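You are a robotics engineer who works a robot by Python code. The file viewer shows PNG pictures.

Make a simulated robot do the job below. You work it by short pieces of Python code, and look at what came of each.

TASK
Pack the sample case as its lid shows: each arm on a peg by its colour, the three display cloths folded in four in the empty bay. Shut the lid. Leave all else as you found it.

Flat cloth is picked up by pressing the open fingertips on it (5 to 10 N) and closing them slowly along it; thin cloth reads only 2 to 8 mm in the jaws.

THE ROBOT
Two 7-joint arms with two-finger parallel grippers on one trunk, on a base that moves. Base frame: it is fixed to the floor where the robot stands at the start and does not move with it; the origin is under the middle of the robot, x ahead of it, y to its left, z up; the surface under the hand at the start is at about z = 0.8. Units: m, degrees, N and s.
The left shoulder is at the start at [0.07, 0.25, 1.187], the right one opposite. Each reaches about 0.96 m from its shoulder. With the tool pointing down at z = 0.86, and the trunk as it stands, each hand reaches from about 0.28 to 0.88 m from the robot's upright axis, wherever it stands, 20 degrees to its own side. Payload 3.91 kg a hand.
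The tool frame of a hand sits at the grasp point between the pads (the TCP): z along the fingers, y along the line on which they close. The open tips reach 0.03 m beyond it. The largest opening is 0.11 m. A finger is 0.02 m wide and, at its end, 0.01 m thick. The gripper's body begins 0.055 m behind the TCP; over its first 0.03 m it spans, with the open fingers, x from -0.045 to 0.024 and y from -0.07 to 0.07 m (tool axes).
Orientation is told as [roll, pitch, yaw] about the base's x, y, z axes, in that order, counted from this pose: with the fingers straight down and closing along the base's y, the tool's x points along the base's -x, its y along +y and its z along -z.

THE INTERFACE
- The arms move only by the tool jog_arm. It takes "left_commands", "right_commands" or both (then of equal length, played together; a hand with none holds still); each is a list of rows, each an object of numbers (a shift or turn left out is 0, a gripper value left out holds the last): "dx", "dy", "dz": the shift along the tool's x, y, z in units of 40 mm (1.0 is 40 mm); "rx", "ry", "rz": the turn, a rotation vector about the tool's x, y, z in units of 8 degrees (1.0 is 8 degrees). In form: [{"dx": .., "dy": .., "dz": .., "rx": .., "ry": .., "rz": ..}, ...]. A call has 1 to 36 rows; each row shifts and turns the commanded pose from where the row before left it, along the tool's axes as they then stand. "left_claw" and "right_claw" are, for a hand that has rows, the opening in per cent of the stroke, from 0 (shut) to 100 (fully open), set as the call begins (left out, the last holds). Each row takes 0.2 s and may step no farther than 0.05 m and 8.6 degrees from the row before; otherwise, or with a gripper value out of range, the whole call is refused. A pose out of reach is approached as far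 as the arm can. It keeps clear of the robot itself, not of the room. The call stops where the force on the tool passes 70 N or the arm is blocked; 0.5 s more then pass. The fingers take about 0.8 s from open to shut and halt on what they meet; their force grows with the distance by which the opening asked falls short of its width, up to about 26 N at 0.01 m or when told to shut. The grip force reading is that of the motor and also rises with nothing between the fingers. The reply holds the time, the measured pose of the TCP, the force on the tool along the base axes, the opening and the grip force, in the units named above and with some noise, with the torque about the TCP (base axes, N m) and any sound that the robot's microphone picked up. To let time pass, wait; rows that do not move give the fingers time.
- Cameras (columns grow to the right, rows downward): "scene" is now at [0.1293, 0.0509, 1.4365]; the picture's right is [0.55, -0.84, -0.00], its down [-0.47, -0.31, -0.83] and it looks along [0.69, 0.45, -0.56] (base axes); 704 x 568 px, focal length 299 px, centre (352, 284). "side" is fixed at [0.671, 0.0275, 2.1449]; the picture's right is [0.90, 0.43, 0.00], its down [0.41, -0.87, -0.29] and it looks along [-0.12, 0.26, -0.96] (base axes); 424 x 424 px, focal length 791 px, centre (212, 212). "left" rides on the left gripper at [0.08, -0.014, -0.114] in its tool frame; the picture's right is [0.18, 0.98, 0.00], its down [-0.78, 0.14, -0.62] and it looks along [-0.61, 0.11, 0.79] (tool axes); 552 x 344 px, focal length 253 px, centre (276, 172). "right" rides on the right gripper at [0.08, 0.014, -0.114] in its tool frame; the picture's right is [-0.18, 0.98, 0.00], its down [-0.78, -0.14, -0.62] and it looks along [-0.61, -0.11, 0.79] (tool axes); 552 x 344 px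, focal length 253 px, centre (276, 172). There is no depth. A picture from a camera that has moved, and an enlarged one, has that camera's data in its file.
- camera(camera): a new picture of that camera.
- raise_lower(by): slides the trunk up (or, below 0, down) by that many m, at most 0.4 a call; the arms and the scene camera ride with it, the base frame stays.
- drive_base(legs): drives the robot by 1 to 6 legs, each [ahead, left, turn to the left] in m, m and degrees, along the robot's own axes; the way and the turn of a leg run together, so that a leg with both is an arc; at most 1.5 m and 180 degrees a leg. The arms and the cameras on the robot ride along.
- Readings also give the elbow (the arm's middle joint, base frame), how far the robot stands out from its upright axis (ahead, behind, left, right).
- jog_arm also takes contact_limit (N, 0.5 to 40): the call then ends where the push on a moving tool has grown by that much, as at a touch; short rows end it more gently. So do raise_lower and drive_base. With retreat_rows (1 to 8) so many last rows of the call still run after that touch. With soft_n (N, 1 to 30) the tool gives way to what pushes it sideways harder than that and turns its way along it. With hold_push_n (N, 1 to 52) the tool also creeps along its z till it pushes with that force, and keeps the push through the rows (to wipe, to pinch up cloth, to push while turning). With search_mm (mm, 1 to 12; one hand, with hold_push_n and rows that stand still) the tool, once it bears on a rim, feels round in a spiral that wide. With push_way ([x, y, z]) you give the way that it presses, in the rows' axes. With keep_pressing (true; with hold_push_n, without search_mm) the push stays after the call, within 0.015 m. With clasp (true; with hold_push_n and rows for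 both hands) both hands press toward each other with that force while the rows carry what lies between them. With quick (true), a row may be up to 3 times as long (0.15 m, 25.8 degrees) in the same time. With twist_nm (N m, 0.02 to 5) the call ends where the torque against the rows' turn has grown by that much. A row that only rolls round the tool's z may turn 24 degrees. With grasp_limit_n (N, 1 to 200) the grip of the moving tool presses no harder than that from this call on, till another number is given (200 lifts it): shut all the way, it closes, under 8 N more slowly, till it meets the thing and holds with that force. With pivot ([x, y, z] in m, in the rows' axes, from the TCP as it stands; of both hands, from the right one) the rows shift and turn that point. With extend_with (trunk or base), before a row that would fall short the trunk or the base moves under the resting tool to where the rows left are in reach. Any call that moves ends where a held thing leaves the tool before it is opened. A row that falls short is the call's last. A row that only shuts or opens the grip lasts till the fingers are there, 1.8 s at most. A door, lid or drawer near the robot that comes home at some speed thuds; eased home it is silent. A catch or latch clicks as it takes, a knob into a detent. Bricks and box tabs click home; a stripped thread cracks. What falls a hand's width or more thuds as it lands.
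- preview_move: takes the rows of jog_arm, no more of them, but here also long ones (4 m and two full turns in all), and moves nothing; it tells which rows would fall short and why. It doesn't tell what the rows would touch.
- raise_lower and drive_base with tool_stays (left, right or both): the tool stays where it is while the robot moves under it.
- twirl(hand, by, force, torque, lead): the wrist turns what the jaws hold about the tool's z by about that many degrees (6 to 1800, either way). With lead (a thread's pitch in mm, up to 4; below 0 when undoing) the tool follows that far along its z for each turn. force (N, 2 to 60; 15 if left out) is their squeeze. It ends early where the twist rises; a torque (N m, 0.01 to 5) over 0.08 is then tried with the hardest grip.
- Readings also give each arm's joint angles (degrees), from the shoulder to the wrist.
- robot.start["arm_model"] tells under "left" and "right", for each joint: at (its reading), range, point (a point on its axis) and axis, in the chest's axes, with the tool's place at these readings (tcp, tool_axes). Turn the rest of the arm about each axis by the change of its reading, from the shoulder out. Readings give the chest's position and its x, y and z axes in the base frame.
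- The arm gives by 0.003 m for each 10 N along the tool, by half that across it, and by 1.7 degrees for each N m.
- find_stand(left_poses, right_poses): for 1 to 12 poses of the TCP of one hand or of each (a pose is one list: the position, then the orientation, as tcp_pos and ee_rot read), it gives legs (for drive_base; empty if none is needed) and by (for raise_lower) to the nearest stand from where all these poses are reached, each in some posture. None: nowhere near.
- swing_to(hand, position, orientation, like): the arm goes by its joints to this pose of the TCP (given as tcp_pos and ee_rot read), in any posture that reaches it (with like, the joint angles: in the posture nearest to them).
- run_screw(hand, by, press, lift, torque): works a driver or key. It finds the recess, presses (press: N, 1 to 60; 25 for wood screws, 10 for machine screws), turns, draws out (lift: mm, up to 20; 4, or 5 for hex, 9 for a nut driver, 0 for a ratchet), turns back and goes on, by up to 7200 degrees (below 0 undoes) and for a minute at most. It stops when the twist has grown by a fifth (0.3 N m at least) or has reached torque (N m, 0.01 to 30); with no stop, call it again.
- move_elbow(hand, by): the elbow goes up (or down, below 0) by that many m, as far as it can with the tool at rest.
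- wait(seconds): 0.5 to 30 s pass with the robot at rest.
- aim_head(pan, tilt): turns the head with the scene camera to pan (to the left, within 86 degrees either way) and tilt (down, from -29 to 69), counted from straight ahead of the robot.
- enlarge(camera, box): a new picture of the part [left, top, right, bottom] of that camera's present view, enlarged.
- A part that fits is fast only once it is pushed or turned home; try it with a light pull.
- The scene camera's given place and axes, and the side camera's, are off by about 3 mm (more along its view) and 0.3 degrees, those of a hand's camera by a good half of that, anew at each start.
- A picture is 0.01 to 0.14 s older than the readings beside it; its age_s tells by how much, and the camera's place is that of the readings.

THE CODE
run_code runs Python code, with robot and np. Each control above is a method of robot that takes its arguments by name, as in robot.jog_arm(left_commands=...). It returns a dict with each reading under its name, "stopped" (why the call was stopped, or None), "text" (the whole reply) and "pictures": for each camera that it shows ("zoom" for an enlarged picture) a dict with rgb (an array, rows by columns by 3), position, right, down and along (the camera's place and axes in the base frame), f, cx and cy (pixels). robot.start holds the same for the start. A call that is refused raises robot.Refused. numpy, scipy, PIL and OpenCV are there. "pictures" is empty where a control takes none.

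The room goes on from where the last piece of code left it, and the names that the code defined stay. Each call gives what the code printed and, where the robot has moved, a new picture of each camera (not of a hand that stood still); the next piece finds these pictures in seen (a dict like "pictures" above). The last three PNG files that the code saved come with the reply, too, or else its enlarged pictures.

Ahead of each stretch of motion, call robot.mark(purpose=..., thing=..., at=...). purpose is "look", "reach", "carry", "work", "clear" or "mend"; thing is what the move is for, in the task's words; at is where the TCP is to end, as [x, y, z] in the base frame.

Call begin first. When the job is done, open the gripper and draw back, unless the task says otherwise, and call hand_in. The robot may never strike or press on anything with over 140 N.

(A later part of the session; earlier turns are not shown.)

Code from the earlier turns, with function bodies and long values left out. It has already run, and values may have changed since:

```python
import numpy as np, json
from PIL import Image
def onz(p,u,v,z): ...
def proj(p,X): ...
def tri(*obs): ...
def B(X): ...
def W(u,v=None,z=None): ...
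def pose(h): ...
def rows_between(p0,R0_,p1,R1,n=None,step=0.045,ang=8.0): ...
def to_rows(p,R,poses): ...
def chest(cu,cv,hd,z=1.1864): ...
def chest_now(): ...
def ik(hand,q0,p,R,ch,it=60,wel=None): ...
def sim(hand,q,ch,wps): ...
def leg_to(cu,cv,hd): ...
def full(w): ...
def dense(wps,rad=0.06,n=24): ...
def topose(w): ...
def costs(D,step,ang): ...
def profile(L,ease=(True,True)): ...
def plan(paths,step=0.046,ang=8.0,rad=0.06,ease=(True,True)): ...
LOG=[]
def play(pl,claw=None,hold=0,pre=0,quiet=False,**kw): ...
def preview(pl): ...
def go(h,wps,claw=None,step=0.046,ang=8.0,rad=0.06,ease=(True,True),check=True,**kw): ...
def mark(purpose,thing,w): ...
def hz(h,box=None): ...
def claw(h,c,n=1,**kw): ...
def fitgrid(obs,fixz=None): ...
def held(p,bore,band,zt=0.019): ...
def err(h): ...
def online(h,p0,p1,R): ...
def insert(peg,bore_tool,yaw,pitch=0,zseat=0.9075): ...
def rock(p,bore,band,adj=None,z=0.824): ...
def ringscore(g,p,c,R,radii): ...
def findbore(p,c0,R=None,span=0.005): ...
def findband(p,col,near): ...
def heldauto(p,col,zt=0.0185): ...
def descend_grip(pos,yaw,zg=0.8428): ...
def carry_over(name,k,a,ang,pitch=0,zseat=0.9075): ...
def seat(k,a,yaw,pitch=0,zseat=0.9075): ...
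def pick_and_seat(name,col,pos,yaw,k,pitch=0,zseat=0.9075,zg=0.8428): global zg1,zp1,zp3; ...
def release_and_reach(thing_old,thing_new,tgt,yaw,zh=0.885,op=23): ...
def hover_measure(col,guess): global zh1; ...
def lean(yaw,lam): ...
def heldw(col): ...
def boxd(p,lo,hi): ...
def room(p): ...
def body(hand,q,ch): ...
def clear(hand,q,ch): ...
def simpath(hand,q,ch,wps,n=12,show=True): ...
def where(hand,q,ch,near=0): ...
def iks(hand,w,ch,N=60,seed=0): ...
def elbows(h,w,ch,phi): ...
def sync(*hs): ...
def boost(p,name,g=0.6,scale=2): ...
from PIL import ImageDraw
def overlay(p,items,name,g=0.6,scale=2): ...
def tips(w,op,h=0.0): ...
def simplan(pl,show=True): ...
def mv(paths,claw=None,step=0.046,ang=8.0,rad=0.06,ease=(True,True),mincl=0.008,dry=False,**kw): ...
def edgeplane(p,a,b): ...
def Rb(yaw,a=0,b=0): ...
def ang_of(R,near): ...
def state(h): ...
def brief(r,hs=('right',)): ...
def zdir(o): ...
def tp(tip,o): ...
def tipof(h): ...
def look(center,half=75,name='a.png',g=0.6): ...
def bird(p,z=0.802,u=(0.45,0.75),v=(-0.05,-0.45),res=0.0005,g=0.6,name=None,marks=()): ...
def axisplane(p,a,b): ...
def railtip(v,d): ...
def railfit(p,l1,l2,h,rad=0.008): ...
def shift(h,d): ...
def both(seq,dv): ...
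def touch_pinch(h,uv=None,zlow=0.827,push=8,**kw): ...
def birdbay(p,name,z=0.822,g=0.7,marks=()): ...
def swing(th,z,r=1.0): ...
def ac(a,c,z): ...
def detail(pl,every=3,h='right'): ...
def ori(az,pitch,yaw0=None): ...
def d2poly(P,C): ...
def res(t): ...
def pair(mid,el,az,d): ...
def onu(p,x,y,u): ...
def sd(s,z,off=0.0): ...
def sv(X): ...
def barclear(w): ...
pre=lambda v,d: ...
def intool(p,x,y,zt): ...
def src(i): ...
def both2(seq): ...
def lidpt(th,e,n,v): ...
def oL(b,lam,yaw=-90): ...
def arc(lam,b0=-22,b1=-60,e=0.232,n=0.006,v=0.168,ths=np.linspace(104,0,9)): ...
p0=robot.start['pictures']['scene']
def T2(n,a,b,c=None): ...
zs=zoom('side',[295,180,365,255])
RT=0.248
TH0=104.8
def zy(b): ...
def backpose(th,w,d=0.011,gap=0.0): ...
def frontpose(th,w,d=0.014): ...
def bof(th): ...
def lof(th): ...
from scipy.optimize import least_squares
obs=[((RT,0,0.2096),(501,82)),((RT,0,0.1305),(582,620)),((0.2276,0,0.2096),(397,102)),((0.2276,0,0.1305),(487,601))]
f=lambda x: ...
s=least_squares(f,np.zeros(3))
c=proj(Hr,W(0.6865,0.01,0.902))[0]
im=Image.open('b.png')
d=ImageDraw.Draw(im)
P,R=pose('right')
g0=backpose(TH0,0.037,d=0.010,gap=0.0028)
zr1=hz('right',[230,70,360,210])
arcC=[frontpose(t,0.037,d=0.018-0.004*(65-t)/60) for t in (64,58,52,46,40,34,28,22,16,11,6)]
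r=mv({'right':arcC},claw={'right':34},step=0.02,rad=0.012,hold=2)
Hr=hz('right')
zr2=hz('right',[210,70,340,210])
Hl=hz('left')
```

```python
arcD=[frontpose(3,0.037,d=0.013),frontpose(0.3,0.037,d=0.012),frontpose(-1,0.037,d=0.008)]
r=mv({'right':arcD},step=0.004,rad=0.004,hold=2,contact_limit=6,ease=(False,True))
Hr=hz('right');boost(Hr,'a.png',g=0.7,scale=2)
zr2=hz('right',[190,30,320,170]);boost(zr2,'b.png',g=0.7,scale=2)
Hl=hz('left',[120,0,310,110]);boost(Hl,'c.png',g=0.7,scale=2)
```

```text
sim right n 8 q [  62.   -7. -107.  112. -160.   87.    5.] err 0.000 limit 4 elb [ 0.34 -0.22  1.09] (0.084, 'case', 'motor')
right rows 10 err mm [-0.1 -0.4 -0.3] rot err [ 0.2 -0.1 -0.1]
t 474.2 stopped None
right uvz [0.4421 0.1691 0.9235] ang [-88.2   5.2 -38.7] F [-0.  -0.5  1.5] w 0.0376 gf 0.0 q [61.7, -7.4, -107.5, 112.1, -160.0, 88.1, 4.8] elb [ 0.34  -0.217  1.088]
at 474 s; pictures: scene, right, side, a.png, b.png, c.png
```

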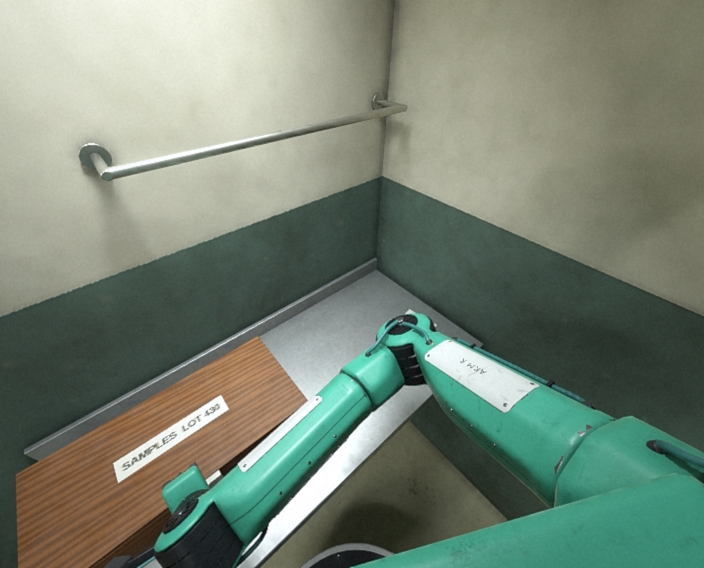

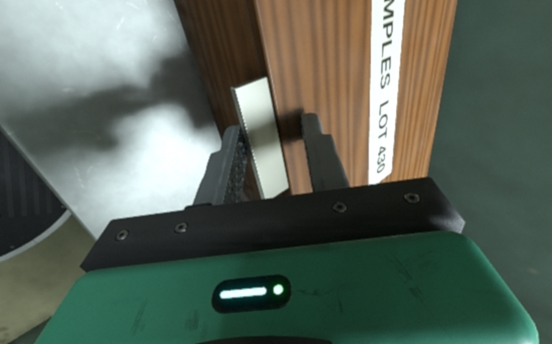

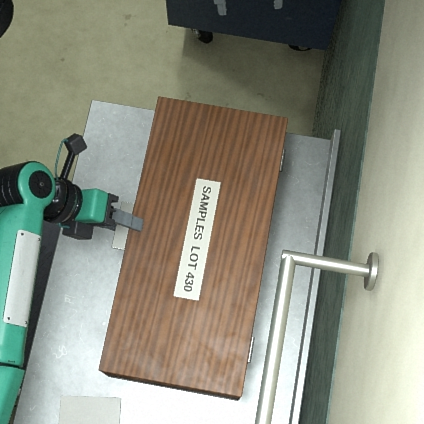

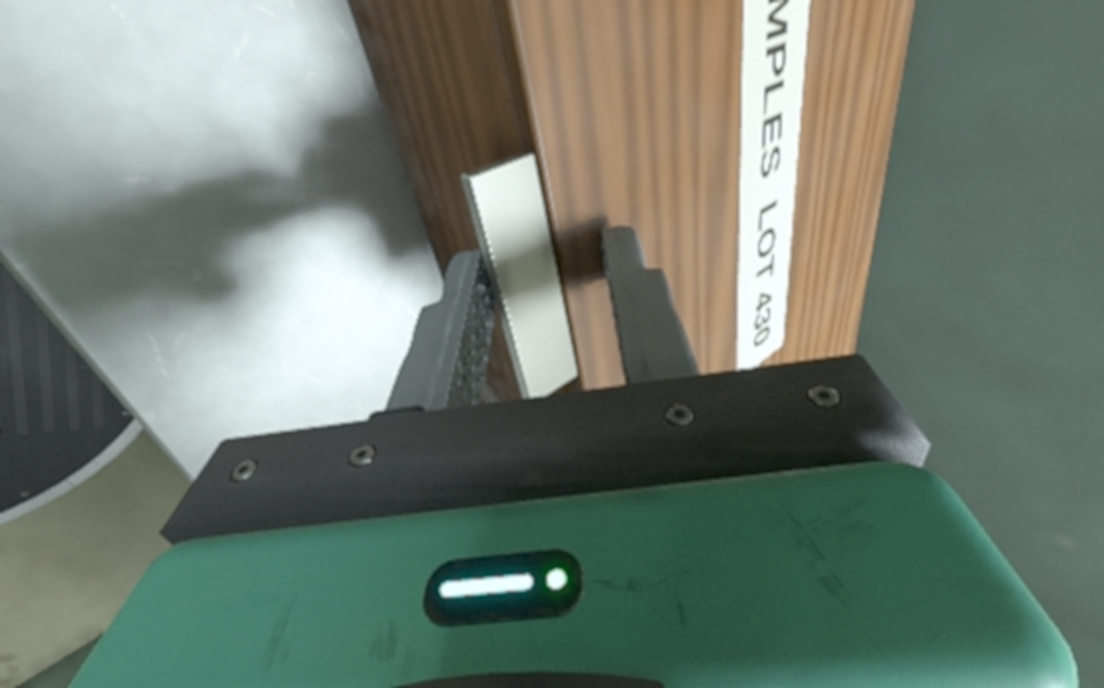

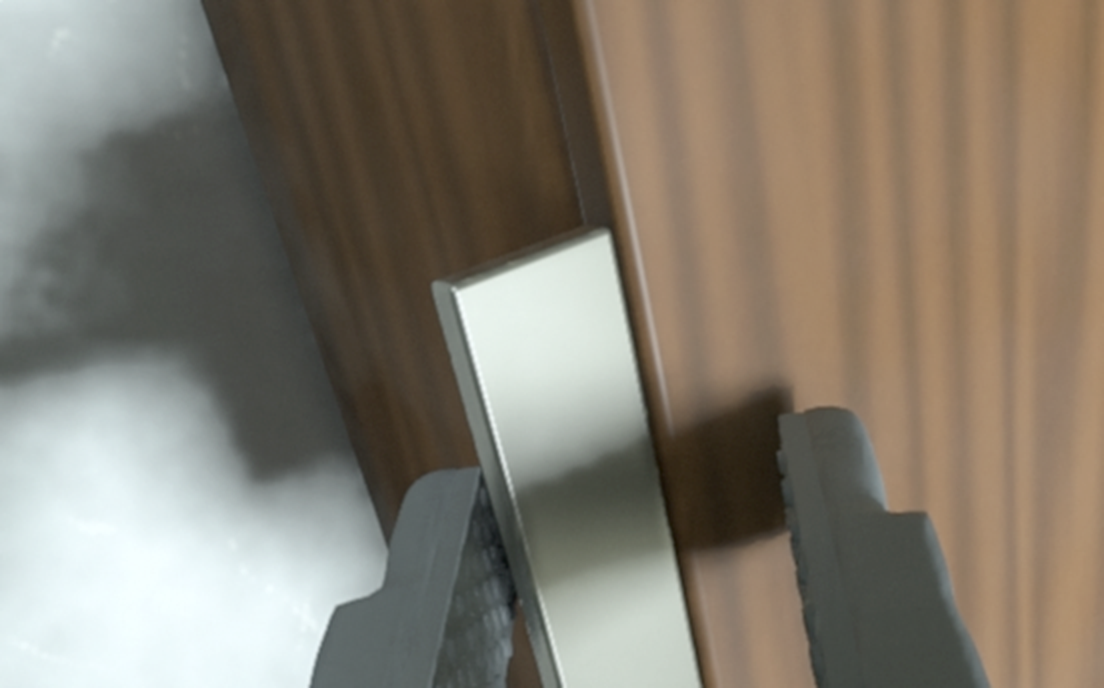

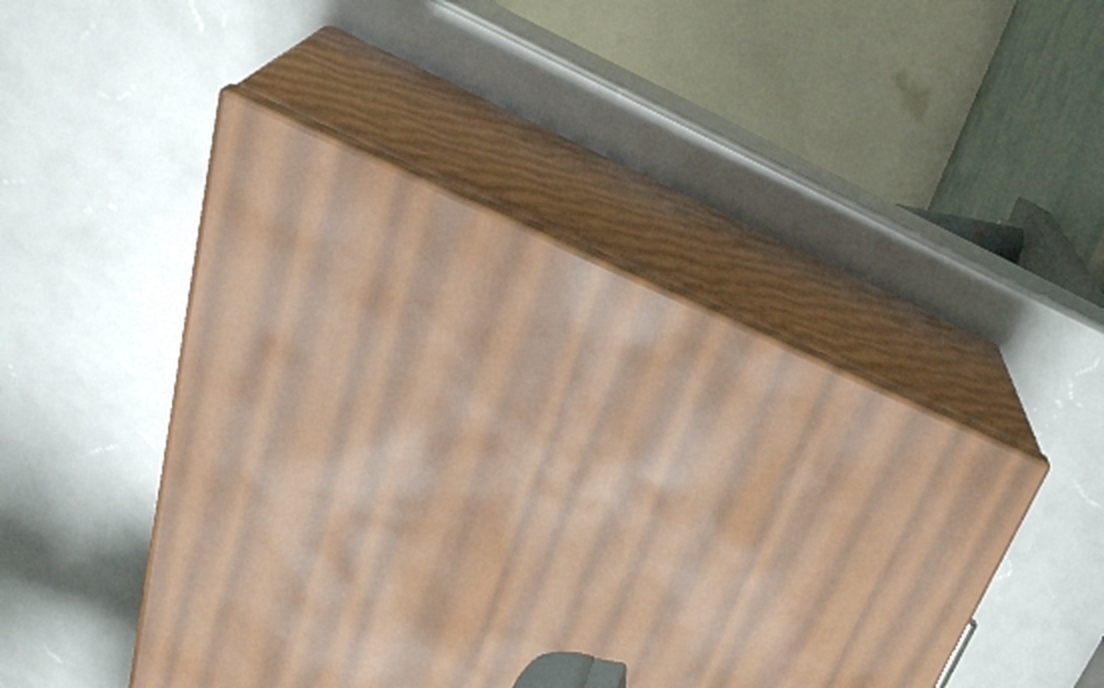

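```python
sync('right');tr=tipof('right');o=tuple(state('right')[3:]);zd=zdir(o)
path=[tp(tr-0.04*zd+[-0.002,0,0],o),tp((0.425,0.13,1.0),(-80,6,-25)),(0.46,-0.08,1.10,-50,0,-5)]
pl=mv({'right':path},step=0.035,rad=0.025,dry=True)
mark('clear','lid',path[-1])
r=mv({'right':path},claw={'right':80},step=0.035,rad=0.025,hold=2)
Hr=hz('right');boost(Hr,'a.png',g=0.7,scale=2)
zz=look((0.55,0.0,0.87),half=90,name='b.png',g=0.7)
Sd=robot.camera(camera='side')['pictures']['side'];S0=robot.start['pictures']['side']
Image.fromarray(np.hstack([S0['rgb'],Sd['rgb']])).resize((1696,848),Image.LANCZOS).save('c.png')
```

```text
sim right n 12 q [ 84.  21. -82. 116. -97.  95. -65.] err 0.000 limit 5 elb [ 0.27 -0.41  1.24] (0.089, 'rwall', 'elbow')
sim right n 12 q [ 84.  21. -82. 116. -97.  95. -65.] err 0.000 limit 5 elb [ 0.27 -0.41  1.24] (0.089, 'rwall', 'elbow')
right rows 14 err mm [-0.4 -0.6  0.6] rot err [-0.3 -0.1 -0.2]
t 477.4 stopped None
right uvz [ 0.4596 -0.0806  1.1006] ang [-49.8   0.1  -5.3] F [-0.   0.3  0.3] w 0.0885 gf 0.0 q [86.7, 22.1, -84.8, 117.2, -95.9, 92.7, -64.0] elb [ 0.272 -0.412  1.259]
at 477 s; pictures: scene, right, side, a.png, b.png, c.png
```

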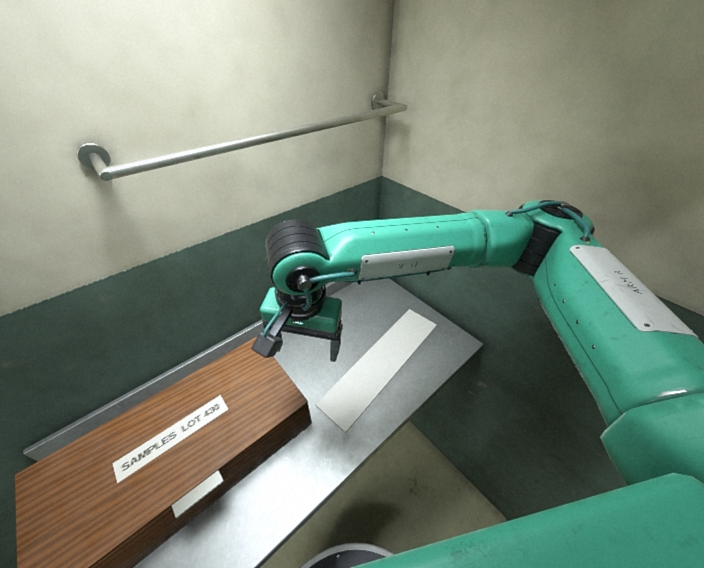

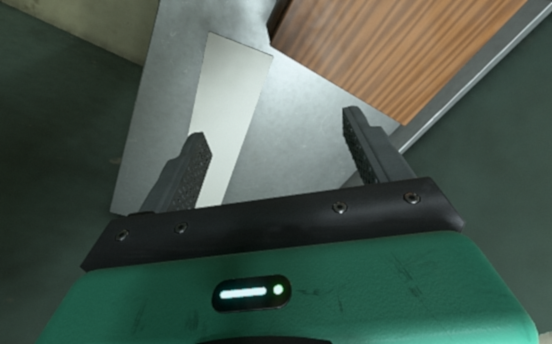

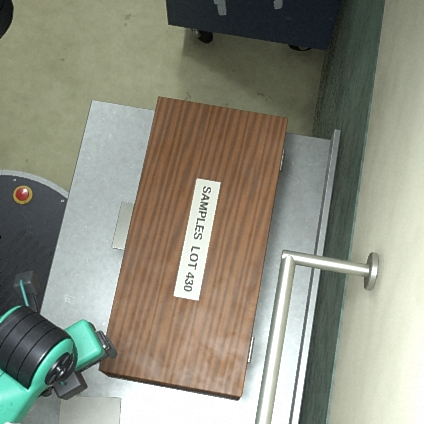

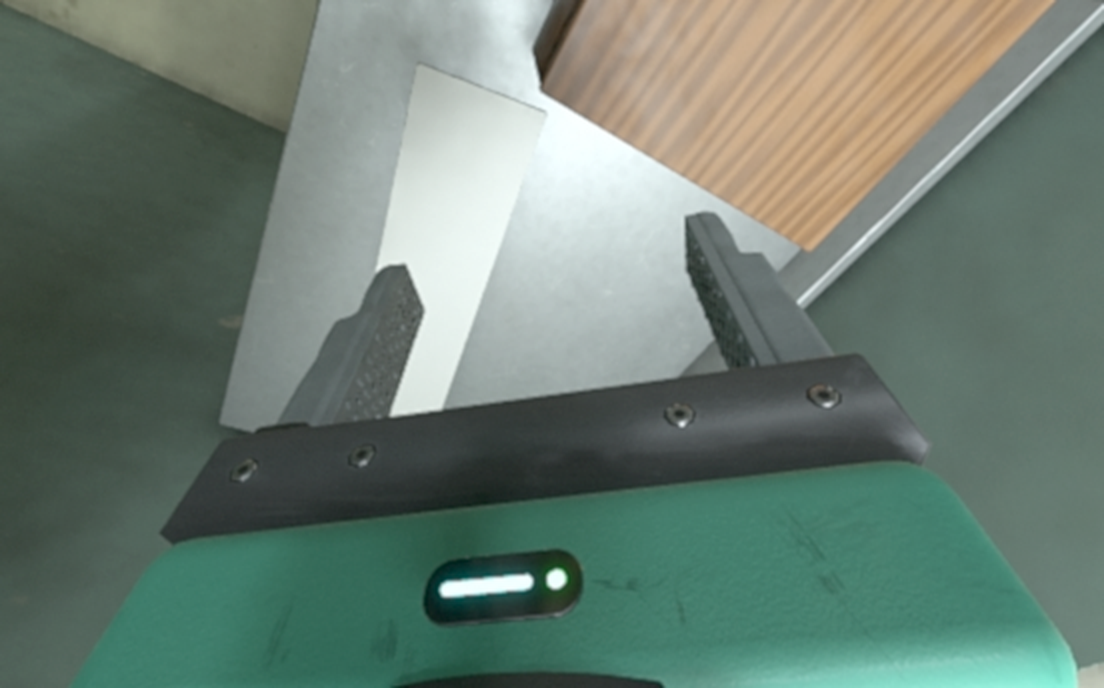

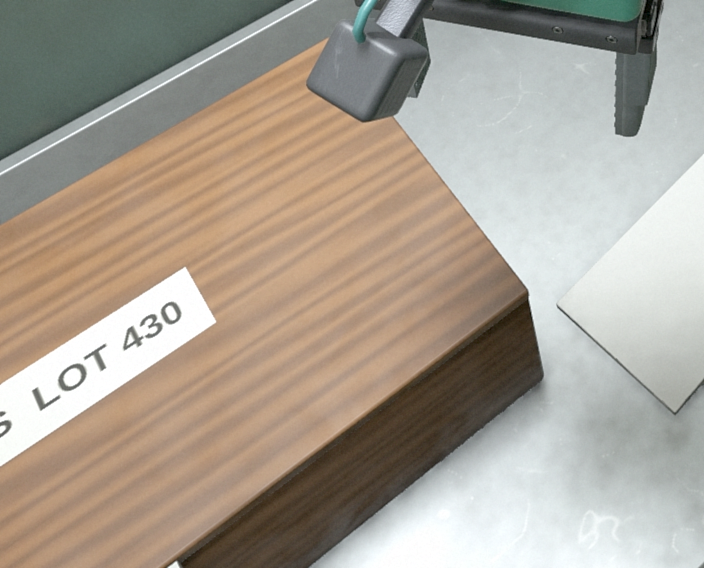

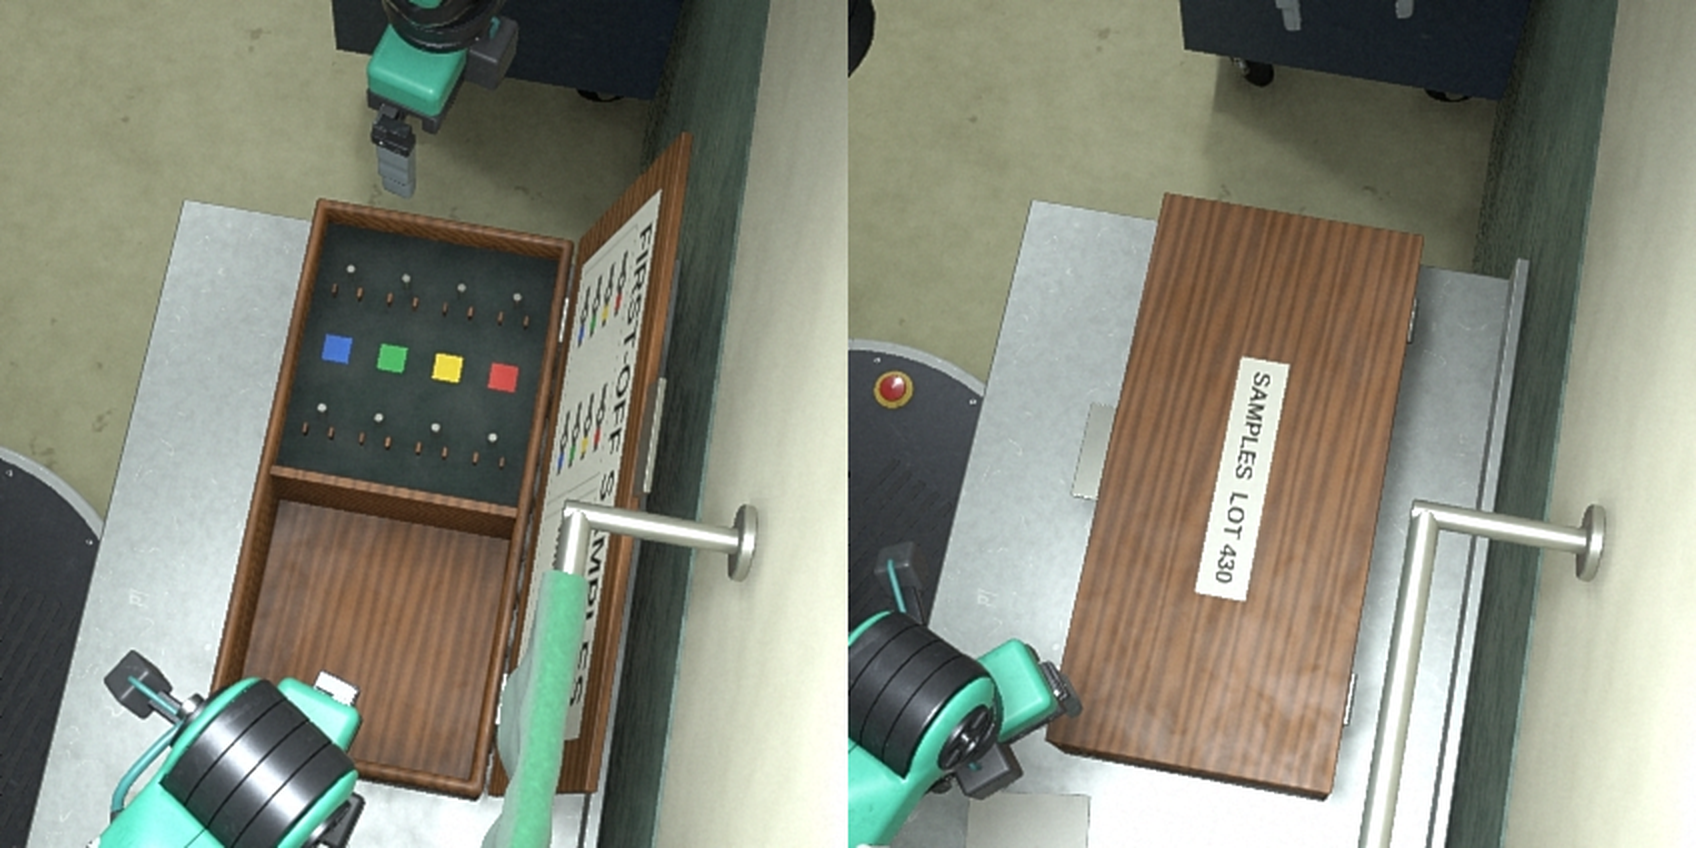

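```python
Sx=robot.camera(camera='scene')['pictures']['scene']
print('board corners now ',[B(onz(Sx,x,y,0.803))[:2].round(3) for x,y in((317,405),(346,431))])
print('board corners start',[B(onz(p0,x/2,y/2,0.803))[:2].round(3) for x,y in((926,921),(940,1037))])
zz=look((0.46,-0.03,0.89),half=28,name='a.png',g=0.5)
import re
snd=[(i,l) for i,t in enumerate(LOG) for l in t.split('\n') if re.search('sound|thud|click|crack|heard',l,re.I)]
print(len(LOG),snd[:20])
st=[(i,l[:110]) for i,t in enumerate(LOG) for l in t.split('\n') if 'stopped' in l.lower() and 'None' not in l]
print(st[:40])
```

```text
board corners now  [array([ 0.49, -0.1 ]), array([ 0.397, -0.115])]
board corners start [array([ 0.494, -0.101]), array([ 0.397, -0.115])]
156 []
[(6, 'stopped in row 10 (right hand): the force on the tool changed by as much as was asked; the commanded pose now '), (12, 'stopped in row 9 (right hand): the force on the tool changed by as much as was asked; the commanded pose now l'), (17, 'stopped in row 10 (right hand): the force on the tool changed by as much as was asked; the commanded pose now '), (22, 'stopped in row 10 (right hand): the force on the tool changed by as much as was asked; the commanded pose now '), (27, 'stopped in row 9 (right hand): the force on the tool changed by as much as was asked; the commanded pose now l'), (32, 'stopped in row 8 (right hand): the force on the tool changed by as much as was asked; the commanded pose now l'), (37, 'stopped in row 10 (right hand): the force on the tool changed by as much as was asked; the commanded pose now '), (42, 'stopped in row 10 (right hand): the force on the tool changed by as much as was asked; the commanded pose now '), (45, 'stopped in row 8 (right hand): the force on the tool changed by as much as was asked;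 the commanded pose now l'), (56, 'stopped in row 6 (right hand): the force on the tool changed by as much as was asked; the commanded pose now l'), (70, 'stopped in row 6 (right hand): the force on the tool changed by as much as was asked; the commanded pose now l'), (76, 'stopped in row 4 (right hand): the force on the tool changed by as much as was asked; the commanded pose now l'), (86, 'stopped in row 4 (right hand): the force on the tool changed by as much as was asked; the commanded pose now l'), (123, 'stopped in row 5 (left hand): the force on the tool changed by as much as was asked; the commanded pose now li'), (128, 'stopped in row 5 (right hand): the force on the tool changed by as much as was asked; the commanded pose now l'), (144, 'stopped in row 6 (right hand): the force on the tool changed by as much as was asked; the commanded pose now l')]
at 477 s; pictures: a.png
```

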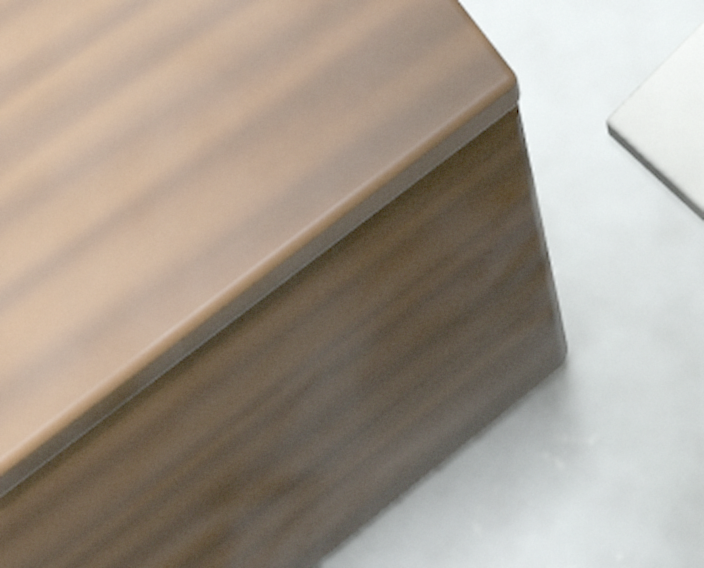

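Request:
hand_in()

```text
Handed in.
```

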